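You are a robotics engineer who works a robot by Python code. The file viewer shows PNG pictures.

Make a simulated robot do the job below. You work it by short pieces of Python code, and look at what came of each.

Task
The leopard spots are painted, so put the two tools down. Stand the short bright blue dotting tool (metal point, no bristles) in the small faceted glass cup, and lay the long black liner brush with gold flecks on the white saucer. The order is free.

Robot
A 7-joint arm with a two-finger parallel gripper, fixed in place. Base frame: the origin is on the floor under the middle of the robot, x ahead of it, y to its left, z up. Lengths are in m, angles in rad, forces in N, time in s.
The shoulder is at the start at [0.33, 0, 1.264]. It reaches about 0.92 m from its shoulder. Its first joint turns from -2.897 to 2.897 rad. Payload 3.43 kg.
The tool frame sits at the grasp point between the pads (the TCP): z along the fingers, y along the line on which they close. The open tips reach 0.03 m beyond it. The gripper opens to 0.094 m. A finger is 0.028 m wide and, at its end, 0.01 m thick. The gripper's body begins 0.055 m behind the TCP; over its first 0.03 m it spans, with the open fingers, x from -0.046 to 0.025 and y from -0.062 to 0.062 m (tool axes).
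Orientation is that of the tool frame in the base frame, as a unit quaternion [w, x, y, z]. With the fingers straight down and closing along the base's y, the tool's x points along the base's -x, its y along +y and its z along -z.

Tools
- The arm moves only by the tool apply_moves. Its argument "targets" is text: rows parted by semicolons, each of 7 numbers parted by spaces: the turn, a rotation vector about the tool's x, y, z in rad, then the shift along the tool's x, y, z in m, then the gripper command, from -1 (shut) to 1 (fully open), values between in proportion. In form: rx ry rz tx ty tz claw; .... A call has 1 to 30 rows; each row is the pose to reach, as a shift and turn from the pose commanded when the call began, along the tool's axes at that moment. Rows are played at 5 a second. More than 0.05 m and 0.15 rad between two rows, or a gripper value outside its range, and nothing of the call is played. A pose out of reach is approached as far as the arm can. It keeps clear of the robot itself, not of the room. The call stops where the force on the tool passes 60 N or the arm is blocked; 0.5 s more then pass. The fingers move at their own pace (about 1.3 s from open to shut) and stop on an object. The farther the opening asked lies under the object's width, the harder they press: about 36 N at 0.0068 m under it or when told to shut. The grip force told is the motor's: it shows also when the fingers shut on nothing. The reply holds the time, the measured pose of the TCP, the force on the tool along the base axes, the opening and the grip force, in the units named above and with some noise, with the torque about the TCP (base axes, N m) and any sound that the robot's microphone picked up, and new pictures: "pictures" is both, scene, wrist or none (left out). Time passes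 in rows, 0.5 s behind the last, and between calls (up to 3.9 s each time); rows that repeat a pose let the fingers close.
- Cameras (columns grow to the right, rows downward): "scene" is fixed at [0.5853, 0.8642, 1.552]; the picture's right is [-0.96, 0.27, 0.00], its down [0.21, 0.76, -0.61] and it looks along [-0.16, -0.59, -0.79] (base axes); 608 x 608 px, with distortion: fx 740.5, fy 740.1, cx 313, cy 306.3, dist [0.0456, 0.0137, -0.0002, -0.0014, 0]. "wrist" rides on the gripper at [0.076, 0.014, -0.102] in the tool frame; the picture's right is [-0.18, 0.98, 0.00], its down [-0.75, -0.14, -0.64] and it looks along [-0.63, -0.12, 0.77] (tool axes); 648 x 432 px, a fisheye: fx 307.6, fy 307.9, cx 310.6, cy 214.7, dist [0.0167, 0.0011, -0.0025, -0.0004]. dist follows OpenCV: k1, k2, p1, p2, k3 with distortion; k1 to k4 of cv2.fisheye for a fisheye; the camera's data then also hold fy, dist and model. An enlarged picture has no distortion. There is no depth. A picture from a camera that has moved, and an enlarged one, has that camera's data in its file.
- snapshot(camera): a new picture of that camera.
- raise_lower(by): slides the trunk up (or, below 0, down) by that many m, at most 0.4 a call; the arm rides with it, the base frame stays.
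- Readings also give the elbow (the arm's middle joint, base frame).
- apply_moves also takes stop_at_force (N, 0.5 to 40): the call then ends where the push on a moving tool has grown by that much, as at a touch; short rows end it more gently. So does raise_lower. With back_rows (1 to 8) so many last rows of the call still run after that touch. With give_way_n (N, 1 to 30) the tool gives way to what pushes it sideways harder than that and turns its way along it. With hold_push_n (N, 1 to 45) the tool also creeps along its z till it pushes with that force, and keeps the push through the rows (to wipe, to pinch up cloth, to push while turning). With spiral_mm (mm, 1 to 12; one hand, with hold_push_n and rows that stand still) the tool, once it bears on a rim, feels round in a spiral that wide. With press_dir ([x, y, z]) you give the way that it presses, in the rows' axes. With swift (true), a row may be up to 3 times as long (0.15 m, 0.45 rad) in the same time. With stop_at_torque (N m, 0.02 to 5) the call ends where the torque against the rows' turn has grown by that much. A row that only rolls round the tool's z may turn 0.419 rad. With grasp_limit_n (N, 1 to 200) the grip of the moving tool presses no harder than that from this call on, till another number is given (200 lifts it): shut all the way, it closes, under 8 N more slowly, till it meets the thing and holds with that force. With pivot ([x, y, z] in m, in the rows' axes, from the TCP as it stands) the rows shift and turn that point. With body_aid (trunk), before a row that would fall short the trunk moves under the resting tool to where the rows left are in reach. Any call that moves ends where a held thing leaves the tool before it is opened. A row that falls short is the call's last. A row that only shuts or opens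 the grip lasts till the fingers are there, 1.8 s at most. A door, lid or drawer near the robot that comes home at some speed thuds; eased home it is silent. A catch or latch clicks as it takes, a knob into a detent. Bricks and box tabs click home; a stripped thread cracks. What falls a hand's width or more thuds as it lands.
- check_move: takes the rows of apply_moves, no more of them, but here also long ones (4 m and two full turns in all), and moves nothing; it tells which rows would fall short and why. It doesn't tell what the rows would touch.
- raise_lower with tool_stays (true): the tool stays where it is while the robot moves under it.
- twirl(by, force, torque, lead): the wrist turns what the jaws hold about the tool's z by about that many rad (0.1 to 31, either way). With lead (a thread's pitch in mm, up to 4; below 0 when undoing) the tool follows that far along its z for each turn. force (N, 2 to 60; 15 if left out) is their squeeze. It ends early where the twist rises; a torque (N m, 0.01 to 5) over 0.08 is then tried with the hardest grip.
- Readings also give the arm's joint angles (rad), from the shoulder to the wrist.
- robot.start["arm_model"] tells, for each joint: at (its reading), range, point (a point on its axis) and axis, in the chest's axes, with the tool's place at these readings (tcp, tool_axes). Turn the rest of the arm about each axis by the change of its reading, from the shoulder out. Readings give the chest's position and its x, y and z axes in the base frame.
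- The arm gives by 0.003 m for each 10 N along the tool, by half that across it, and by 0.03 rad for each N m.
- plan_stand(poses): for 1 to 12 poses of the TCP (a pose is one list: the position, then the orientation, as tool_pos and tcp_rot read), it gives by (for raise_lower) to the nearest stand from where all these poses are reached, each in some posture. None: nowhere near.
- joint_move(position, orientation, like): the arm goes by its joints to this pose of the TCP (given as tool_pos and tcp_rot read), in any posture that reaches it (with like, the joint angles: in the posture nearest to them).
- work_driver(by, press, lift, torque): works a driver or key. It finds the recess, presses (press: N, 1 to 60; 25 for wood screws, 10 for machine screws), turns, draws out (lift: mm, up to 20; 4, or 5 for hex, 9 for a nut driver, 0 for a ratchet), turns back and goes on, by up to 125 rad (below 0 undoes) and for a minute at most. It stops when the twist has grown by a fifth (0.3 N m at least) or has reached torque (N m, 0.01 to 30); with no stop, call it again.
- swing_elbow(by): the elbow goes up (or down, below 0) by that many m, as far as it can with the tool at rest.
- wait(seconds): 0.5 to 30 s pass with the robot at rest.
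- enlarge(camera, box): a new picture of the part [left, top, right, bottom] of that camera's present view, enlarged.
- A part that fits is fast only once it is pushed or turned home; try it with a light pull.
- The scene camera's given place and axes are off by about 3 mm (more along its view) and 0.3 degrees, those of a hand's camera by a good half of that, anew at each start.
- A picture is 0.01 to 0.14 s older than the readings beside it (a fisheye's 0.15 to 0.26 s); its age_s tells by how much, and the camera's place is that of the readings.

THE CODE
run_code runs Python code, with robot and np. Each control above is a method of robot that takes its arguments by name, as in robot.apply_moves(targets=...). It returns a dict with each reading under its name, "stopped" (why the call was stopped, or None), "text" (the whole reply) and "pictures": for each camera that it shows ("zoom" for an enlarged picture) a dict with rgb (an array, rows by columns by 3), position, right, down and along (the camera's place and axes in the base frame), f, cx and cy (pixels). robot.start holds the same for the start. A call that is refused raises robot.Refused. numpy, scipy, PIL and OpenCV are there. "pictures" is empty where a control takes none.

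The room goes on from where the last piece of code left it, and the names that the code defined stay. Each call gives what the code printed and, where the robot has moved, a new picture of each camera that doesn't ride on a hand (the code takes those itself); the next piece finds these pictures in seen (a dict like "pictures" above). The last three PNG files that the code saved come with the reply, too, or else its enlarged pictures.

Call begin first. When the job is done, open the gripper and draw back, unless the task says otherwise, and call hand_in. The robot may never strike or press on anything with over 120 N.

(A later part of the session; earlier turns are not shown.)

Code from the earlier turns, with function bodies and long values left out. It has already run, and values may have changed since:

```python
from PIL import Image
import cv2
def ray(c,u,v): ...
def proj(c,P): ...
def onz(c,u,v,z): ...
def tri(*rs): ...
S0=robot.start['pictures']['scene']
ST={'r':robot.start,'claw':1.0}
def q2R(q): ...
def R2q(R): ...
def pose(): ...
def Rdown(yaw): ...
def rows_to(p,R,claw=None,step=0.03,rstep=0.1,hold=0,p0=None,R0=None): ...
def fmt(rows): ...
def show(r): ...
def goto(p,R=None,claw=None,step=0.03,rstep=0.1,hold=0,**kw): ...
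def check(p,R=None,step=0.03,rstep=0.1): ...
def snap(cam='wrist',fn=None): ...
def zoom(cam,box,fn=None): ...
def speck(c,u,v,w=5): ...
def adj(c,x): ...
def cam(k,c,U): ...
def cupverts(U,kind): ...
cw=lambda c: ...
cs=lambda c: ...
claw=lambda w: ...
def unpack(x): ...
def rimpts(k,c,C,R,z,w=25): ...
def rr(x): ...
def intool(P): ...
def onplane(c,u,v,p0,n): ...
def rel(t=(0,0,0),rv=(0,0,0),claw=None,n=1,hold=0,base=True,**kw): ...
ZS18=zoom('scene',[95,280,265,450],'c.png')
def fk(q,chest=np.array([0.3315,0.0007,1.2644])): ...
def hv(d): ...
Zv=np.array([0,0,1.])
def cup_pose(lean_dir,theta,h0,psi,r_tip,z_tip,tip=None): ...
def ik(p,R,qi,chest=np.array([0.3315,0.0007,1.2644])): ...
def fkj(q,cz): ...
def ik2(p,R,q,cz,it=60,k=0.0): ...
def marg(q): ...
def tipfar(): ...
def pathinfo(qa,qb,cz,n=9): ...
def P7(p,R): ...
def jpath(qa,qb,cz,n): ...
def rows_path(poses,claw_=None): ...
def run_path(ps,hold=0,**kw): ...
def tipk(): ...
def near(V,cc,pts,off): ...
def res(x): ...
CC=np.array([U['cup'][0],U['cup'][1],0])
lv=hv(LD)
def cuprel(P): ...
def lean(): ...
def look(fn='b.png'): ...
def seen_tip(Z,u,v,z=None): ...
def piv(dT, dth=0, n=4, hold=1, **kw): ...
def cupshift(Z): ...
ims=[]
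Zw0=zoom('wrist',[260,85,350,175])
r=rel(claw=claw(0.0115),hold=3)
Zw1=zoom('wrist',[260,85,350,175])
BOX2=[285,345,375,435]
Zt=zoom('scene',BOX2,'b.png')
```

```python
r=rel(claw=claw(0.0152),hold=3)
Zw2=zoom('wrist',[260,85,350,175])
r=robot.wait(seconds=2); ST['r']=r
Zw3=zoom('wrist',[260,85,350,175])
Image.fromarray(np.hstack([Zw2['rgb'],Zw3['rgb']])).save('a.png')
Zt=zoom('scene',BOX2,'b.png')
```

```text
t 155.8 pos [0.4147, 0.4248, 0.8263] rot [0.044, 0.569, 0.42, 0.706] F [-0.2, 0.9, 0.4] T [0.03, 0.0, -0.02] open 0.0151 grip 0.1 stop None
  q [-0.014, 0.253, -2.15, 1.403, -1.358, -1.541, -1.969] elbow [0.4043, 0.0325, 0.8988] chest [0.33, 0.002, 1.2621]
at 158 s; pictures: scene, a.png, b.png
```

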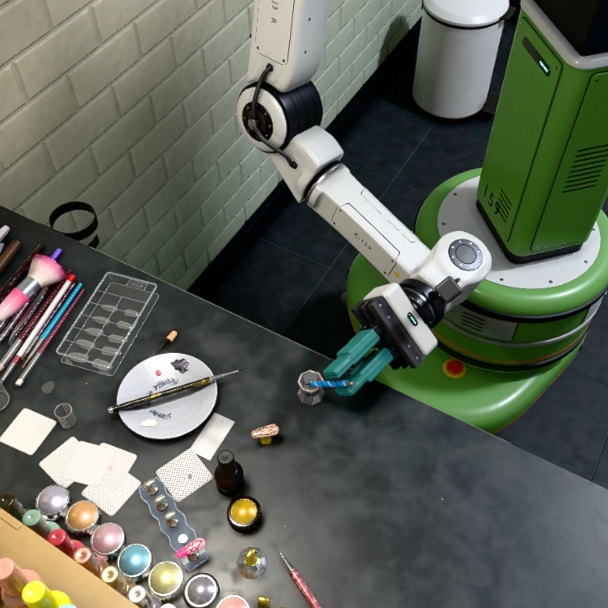

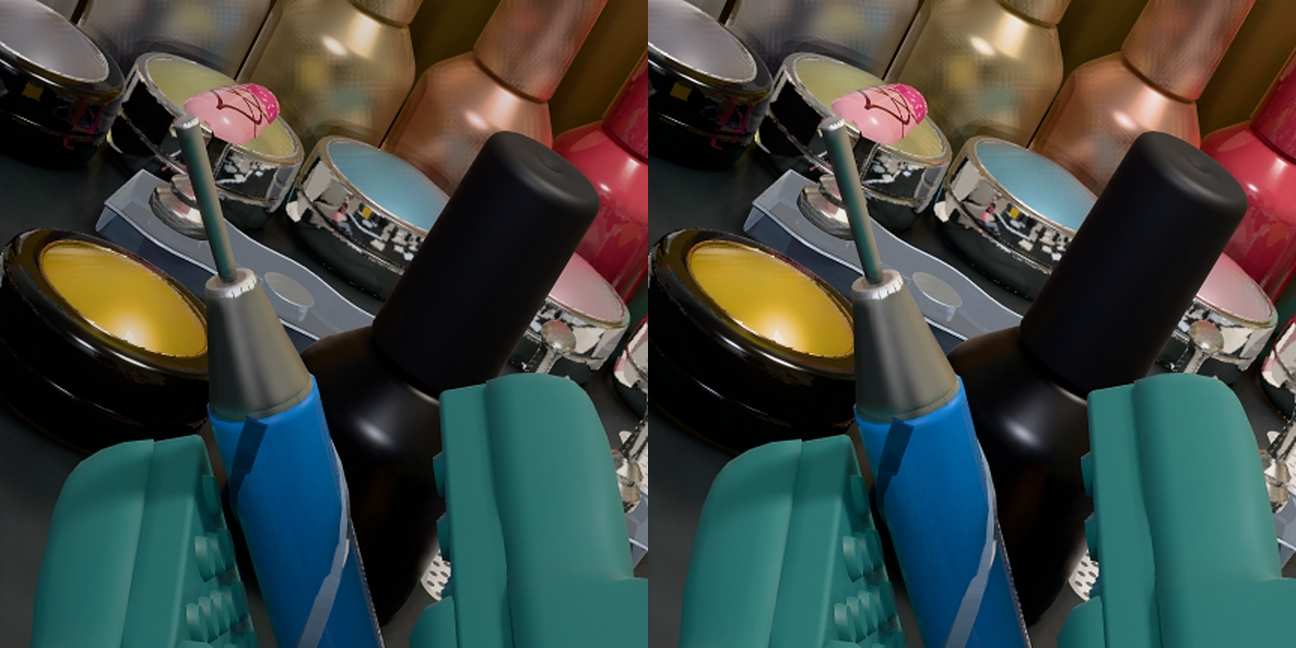

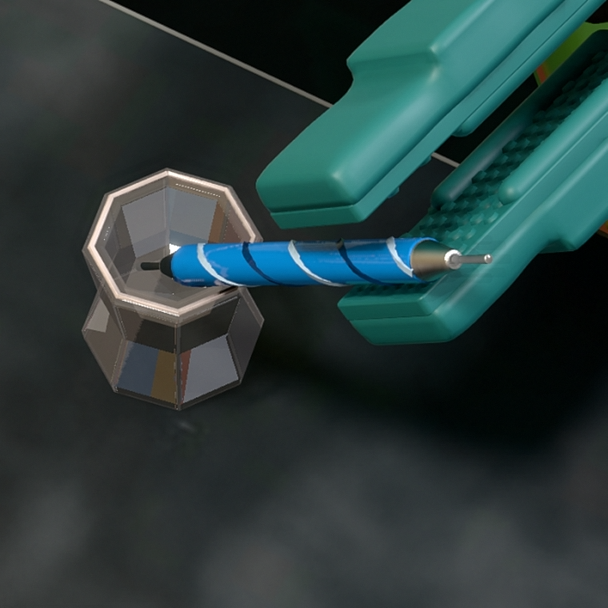

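```python
def track(Za,Zb,box,m=60):
    x0_,y0_,x1,y1=box
    def f(c):
        a=c['rgb'].astype(np.float32); return a[...,2]-a[...,0]
    a=f(Za);b=f(Zb)
    M=cv2.matchTemplate(b[y0_-m:y1+m,x0_-m:x1+m],a[y0_:y1,x0_:x1],cv2.TM_CCOEFF_NORMED); _,mx,_,(i,j)=cv2.minMaxLoc(M)
    def sub(l,c,r_): return 0.5*(l-r_)/(l-2*c+r_)
    try: di=sub(M[j,i-1],M[j,i],M[j,i+1]);dj=sub(M[j-1,i],M[j,i],M[j+1,i])
    except IndexError: di=dj=0
    return round(i-m+di,2),round(j-m+dj,2),round(mx,2)
TB=(200,365,330,470)
print('2->3',track(Zw2,Zw3,TB))
for k in range(2):
    r=robot.wait(seconds=3); ST['r']=r
    Zw=zoom('wrist',[260,85,350,175]); print(r['clock'],track(Zw2,Zw,TB))
r=rel(claw=claw(0.019),hold=2)
Zw4=zoom('wrist',[260,85,350,175]); print(r['clock'],track(Zw2,Zw4,TB))
for k in range(4):
    r=robot.wait(seconds=3); ST['r']=r
    Zw=zoom('wrist',[260,85,350,175]); print(r['clock'],track(Zw2,Zw,TB))
Image.fromarray(np.hstack([Zw4['rgb'],Zw['rgb']])).save('a.png')
Zt=zoom('scene',BOX2,'b.png')
```

```text
2->3 (np.float32(-1.26), np.float32(1.44), 1.0)
160.8 (np.float32(-1.21), np.float32(1.38), 1.0)
163.8 (np.float32(-1.27), np.float32(1.33), 1.0)
t 164.6 pos [0.414, 0.4238, 0.8268] rot [0.044, 0.569, 0.42, 0.706] F [-0.2, 0.0, -0.5] T [0.0, 0.01, -0.02] open 0.0188 grip 0.1 stop None
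  q [-0.014, 0.255, -2.152, 1.405, -1.356, -1.541, -1.97] elbow [0.4043, 0.0325, 0.8988] chest [0.33, 0.002, 1.2621]
164.6 (np.float32(-6.33), np.float32(11.03), 0.99)
167.6 (np.float32(-6.17), np.float32(10.91), 0.99)
170.6 (np.float32(-6.11), np.float32(10.9), 0.99)
173.6 (np.float32(-6.06), np.float32(10.92), 0.99)
176.6 (np.float32(-6.02), np.float32(10.91), 0.99)
at 177 s; pictures: scene, a.png, b.png
```

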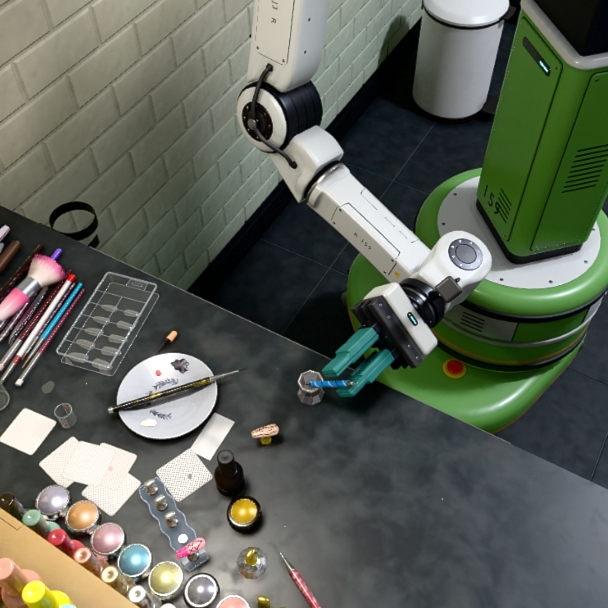

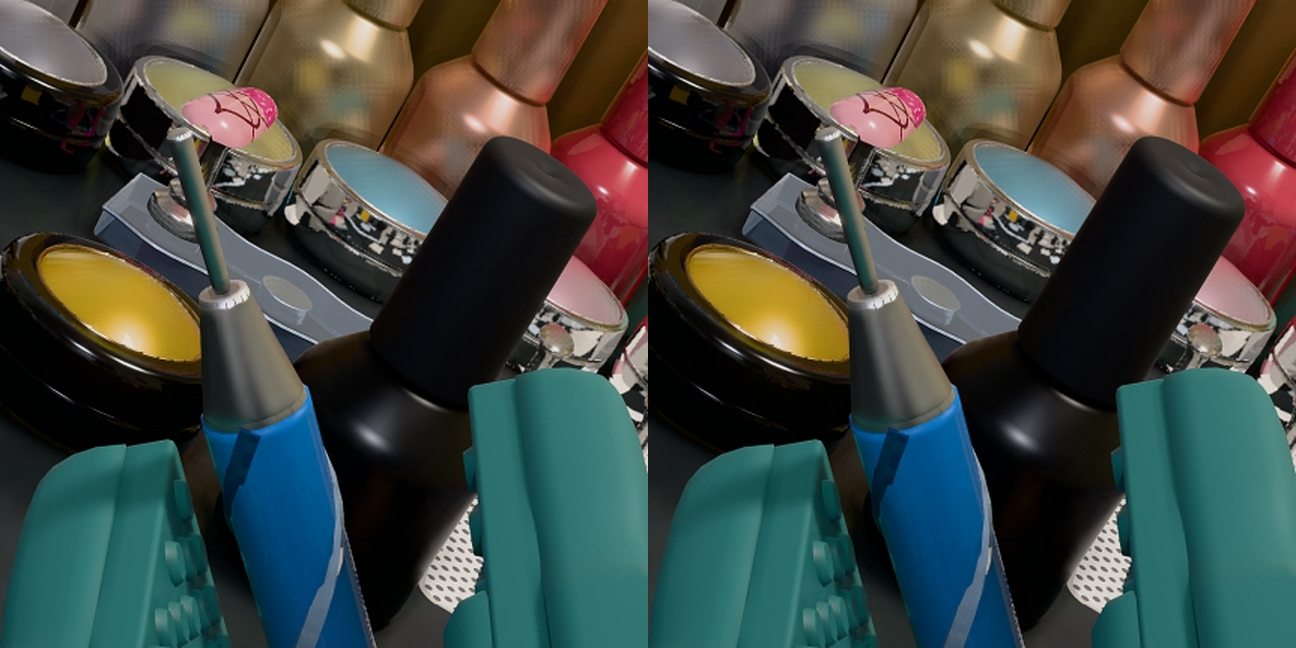

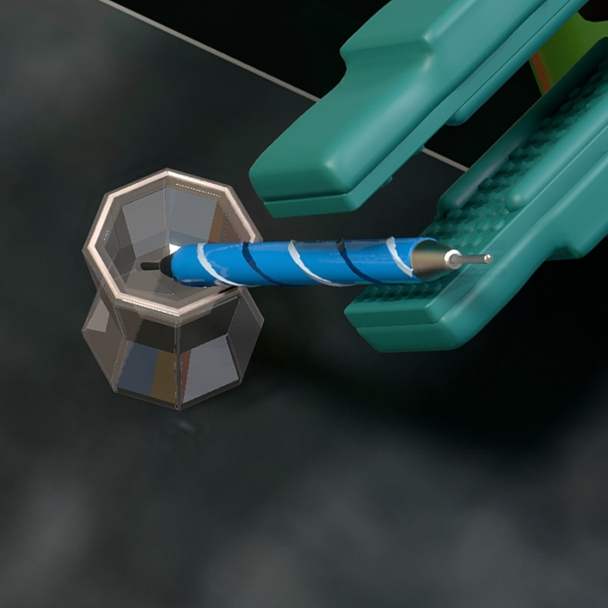

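```python
Zrest=Zt
r=rel(claw=claw(0.032),hold=2)
r=rel([0,0,-0.02],base=False,n=5)
r=rel([0,0,-0.035],base=False,n=4,hold=1)
Zt=zoom('scene',BOX2,'b.png')
W34=snap('wrist','a.png')
u,v=proj(cw(W34),CC+lv*0.025+Zv*0.80); Zw5=zoom('wrist',[u-100,v-100,u+100,v+100],'c.png')
```

```text
t 177.8 pos [0.4141, 0.4239, 0.8265] rot [0.044, 0.569, 0.42, 0.706] F [0.2, -0.6, 0.3] T [-0.01, 0.01, -0.02] open 0.0322 grip 0.1 stop None
  q [-0.014, 0.253, -2.15, 1.405, -1.356, -1.541, -1.969] elbow [0.4043, 0.0325, 0.8988] chest [0.33, 0.002, 1.2621]
t 179.2 pos [0.3982, 0.4133, 0.8275] rot [0.044, 0.569, 0.42, 0.706] F [0.0, 0.2, -0.6] T [-0.01, -0.02, 0.03] open 0.0322 grip 0.1 stop None
  q [-0.012, 0.251, -2.204, 1.417, -1.351, -1.593, -1.972] elbow [0.4003, 0.0315, 0.8999] chest [0.33, 0.002, 1.2621]
t 180.6 pos [0.3678, 0.394, 0.8269] rot [0.045, 0.569, 0.42, 0.705] F [0.0, 0.2, 0.8] T [0.02, -0.01, 0.01] open 0.0322 grip 0.1 stop None
  q [-0.014, 0.246, -2.293, 1.438, -1.342, -1.688, -1.976] elbow [0.3974, 0.0299, 0.896] chest [0.33, 0.002, 1.2621]
at 181 s; pictures: scene, b.png, a.png, c.png
```

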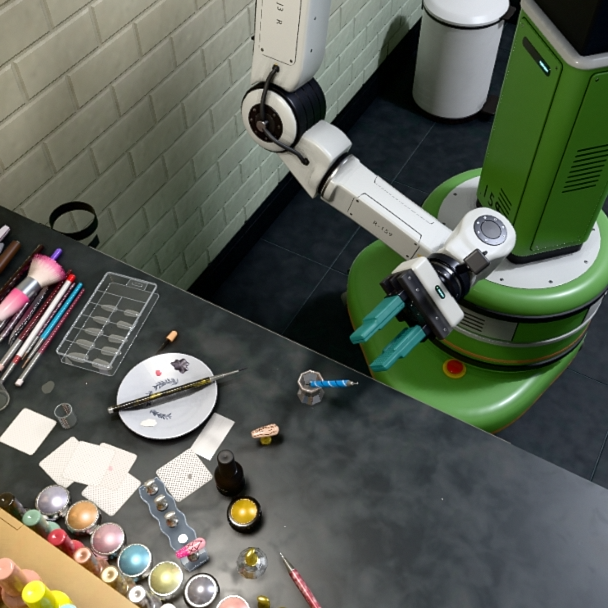

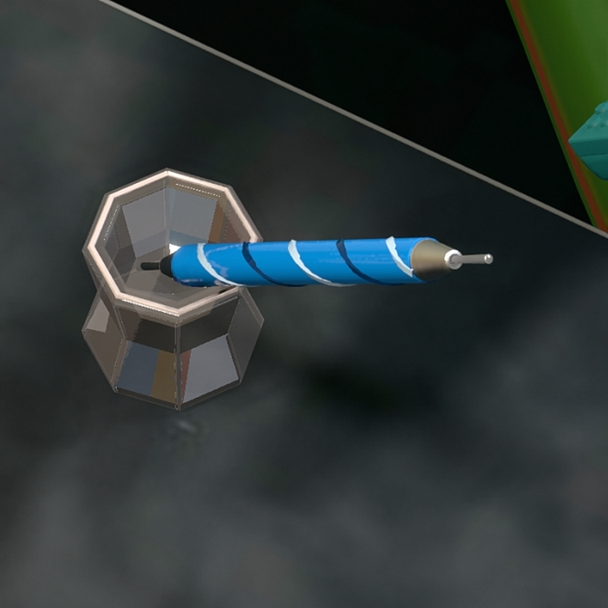

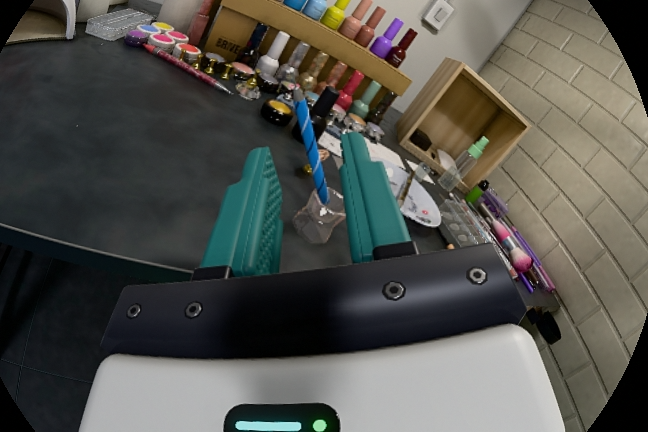

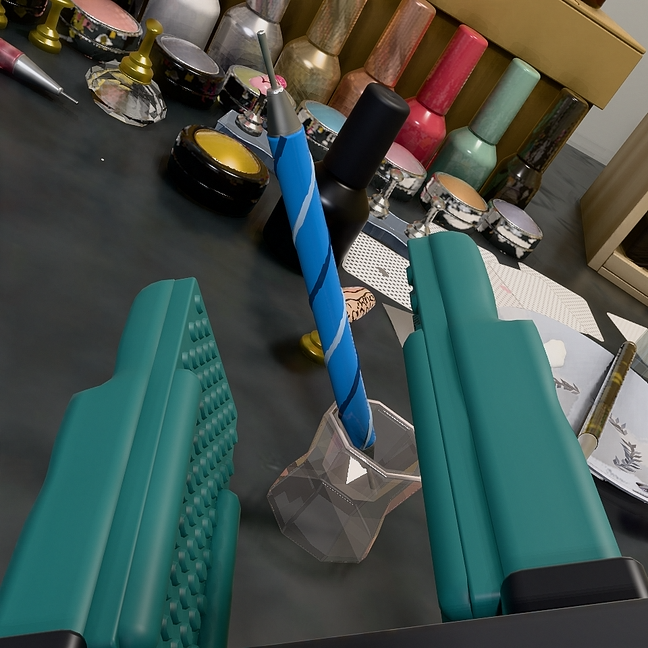

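```python
top,e=tri(ray(cw(Zw5),261,34),ray(cs(Zt),489,259)); low,e2=tri(ray(cw(Zw5),364,441),ray(cs(Zt),178,264))
a=top-low; print(top,e,low,e2,'lean',np.degrees(np.arccos(a[2]/np.linalg.norm(a))))
p,R=pose(); check(p+[0,0,0.14],R)
r=goto(p+[0,0,0.14],R,step=0.02,pictures='none')
r=rel(claw=1.0,hold=2)
Za=zoom('scene',BOX2); Zb=zoom('scene',[95,280,265,450])
r=robot.wait(seconds=30); ST['r']=r; show(r)
Za2=zoom('scene',BOX2,'a.png'); Zb2=zoom('scene',[95,280,265,450],'b.png')
print('blue drift px',track(Za,Za2,(380,220,500,300),m=30),'since release',track(Zrest,Za2,(170,235,330,290),m=30))
def trk(Z1,Z2,box,m=20):
    x0_,y0_,x1,y1=box; a=cv2.cvtColor(Z1['rgb'],cv2.COLOR_RGB2GRAY); b=cv2.cvtColor(Z2['rgb'],cv2.COLOR_RGB2GRAY)
    _,mx,_,(i,j)=cv2.minMaxLoc(cv2.matchTemplate(b[y0_-m:y1+m,x0_-m:x1+m],a[y0_:y1,x0_:x1],cv2.TM_CCOEFF_NORMED)); return i-m,j-m,round(mx,2)
print('brush drift',trk(ZS18,Zb2,(440,305,550,350)),trk(ZS18,Zb2,(40,440,80,485)))
Sf=snap('scene')
Image.fromarray(np.hstack([S0['rgb'][200:],Sf['rgb'][200:]])).save('c.png')
```

```text
[0.4237 0.4596 0.8522] [0.00040446817272115195, 0.000404468172721096] [0.4612 0.4035 0.7794] [0.0002280117221915359, 0.0002280117221916745] lean 42.868983680991605
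every row is in reach
t 182.6 pos [0.3686, 0.3947, 0.9656] rot [0.044, 0.57, 0.421, 0.705] F [-0.5, -0.2, 0.0] T [-0.03, 0.02, 0.0] open 0.0322 grip 0.1 stop None
  q [-0.024, 0.251, -2.208, 1.854, -1.382, -1.698, -2.4] elbow [0.4002, 0.0318, 0.8969] chest [0.33, 0.002, 1.2625]
t 184.4 pos [0.3683, 0.3952, 0.9654] rot [0.045, 0.569, 0.42, 0.705] F [-0.8, 0.6, 0.0] T [0.0, -0.01, 0.01] open 0.0935 grip 0.2 stop None
  q [-0.026, 0.25, -2.204, 1.85, -1.382, -1.696, -2.398] elbow [0.3984, 0.0285, 0.9008] chest [0.33, 0.002, 1.2626]
t 214.4 pos [0.3683, 0.3952, 0.9654] rot [0.045, 0.569, 0.42, 0.705] F [-0.8, -0.2, 1.0] T [0.03, -0.03, 0.0] open 0.0935 grip 0.1 stop None
  q [-0.026, 0.25, -2.204, 1.85, -1.382, -1.696, -2.398] elbow [0.3984, 0.0285, 0.9008] chest [0.33, 0.002, 1.2626]
blue drift px (np.float32(-0.01), np.float32(0.0), 1.0) since release (np.float32(-0.05), np.float32(-0.23), 0.98)
brush drift (0, 0, 0.98) (0, 0, 0.94)
at 214 s; pictures: scene, a.png, b.png, c.png
```

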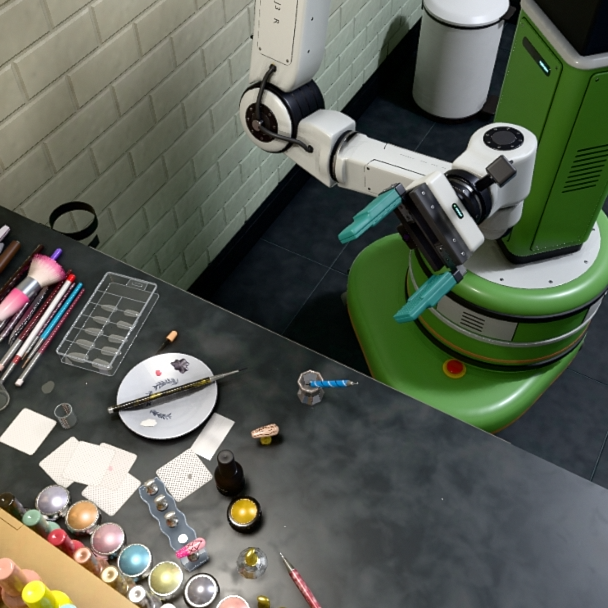

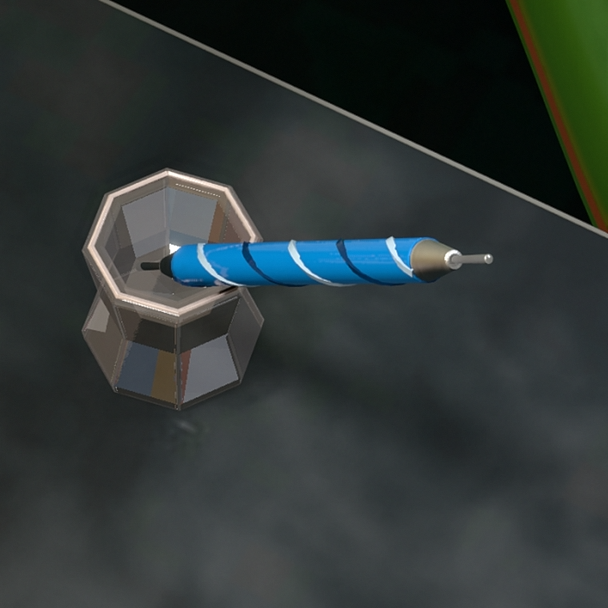

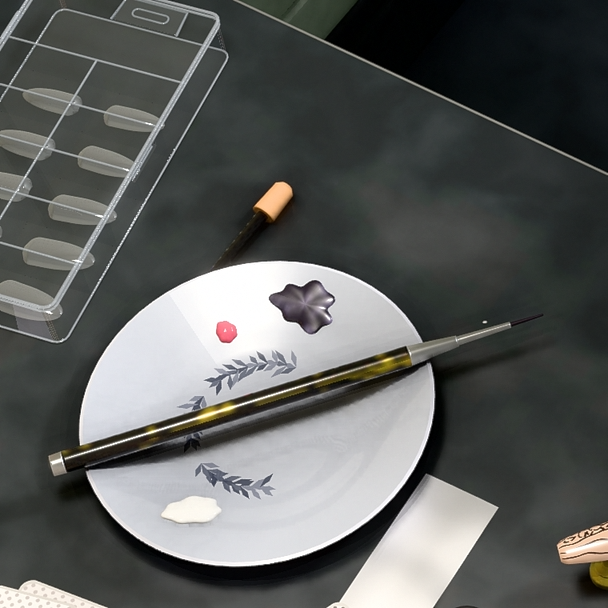

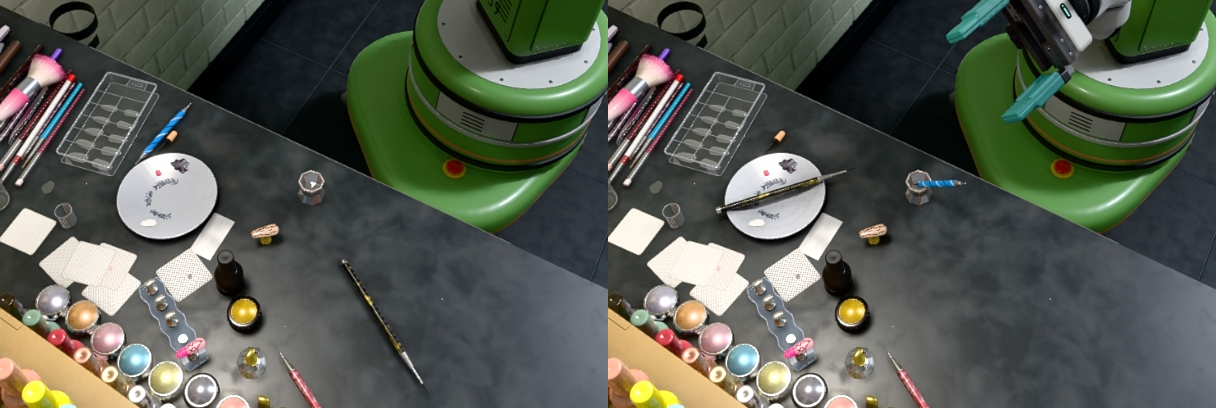

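Request:
hand_in()

```text
Handed in.
```

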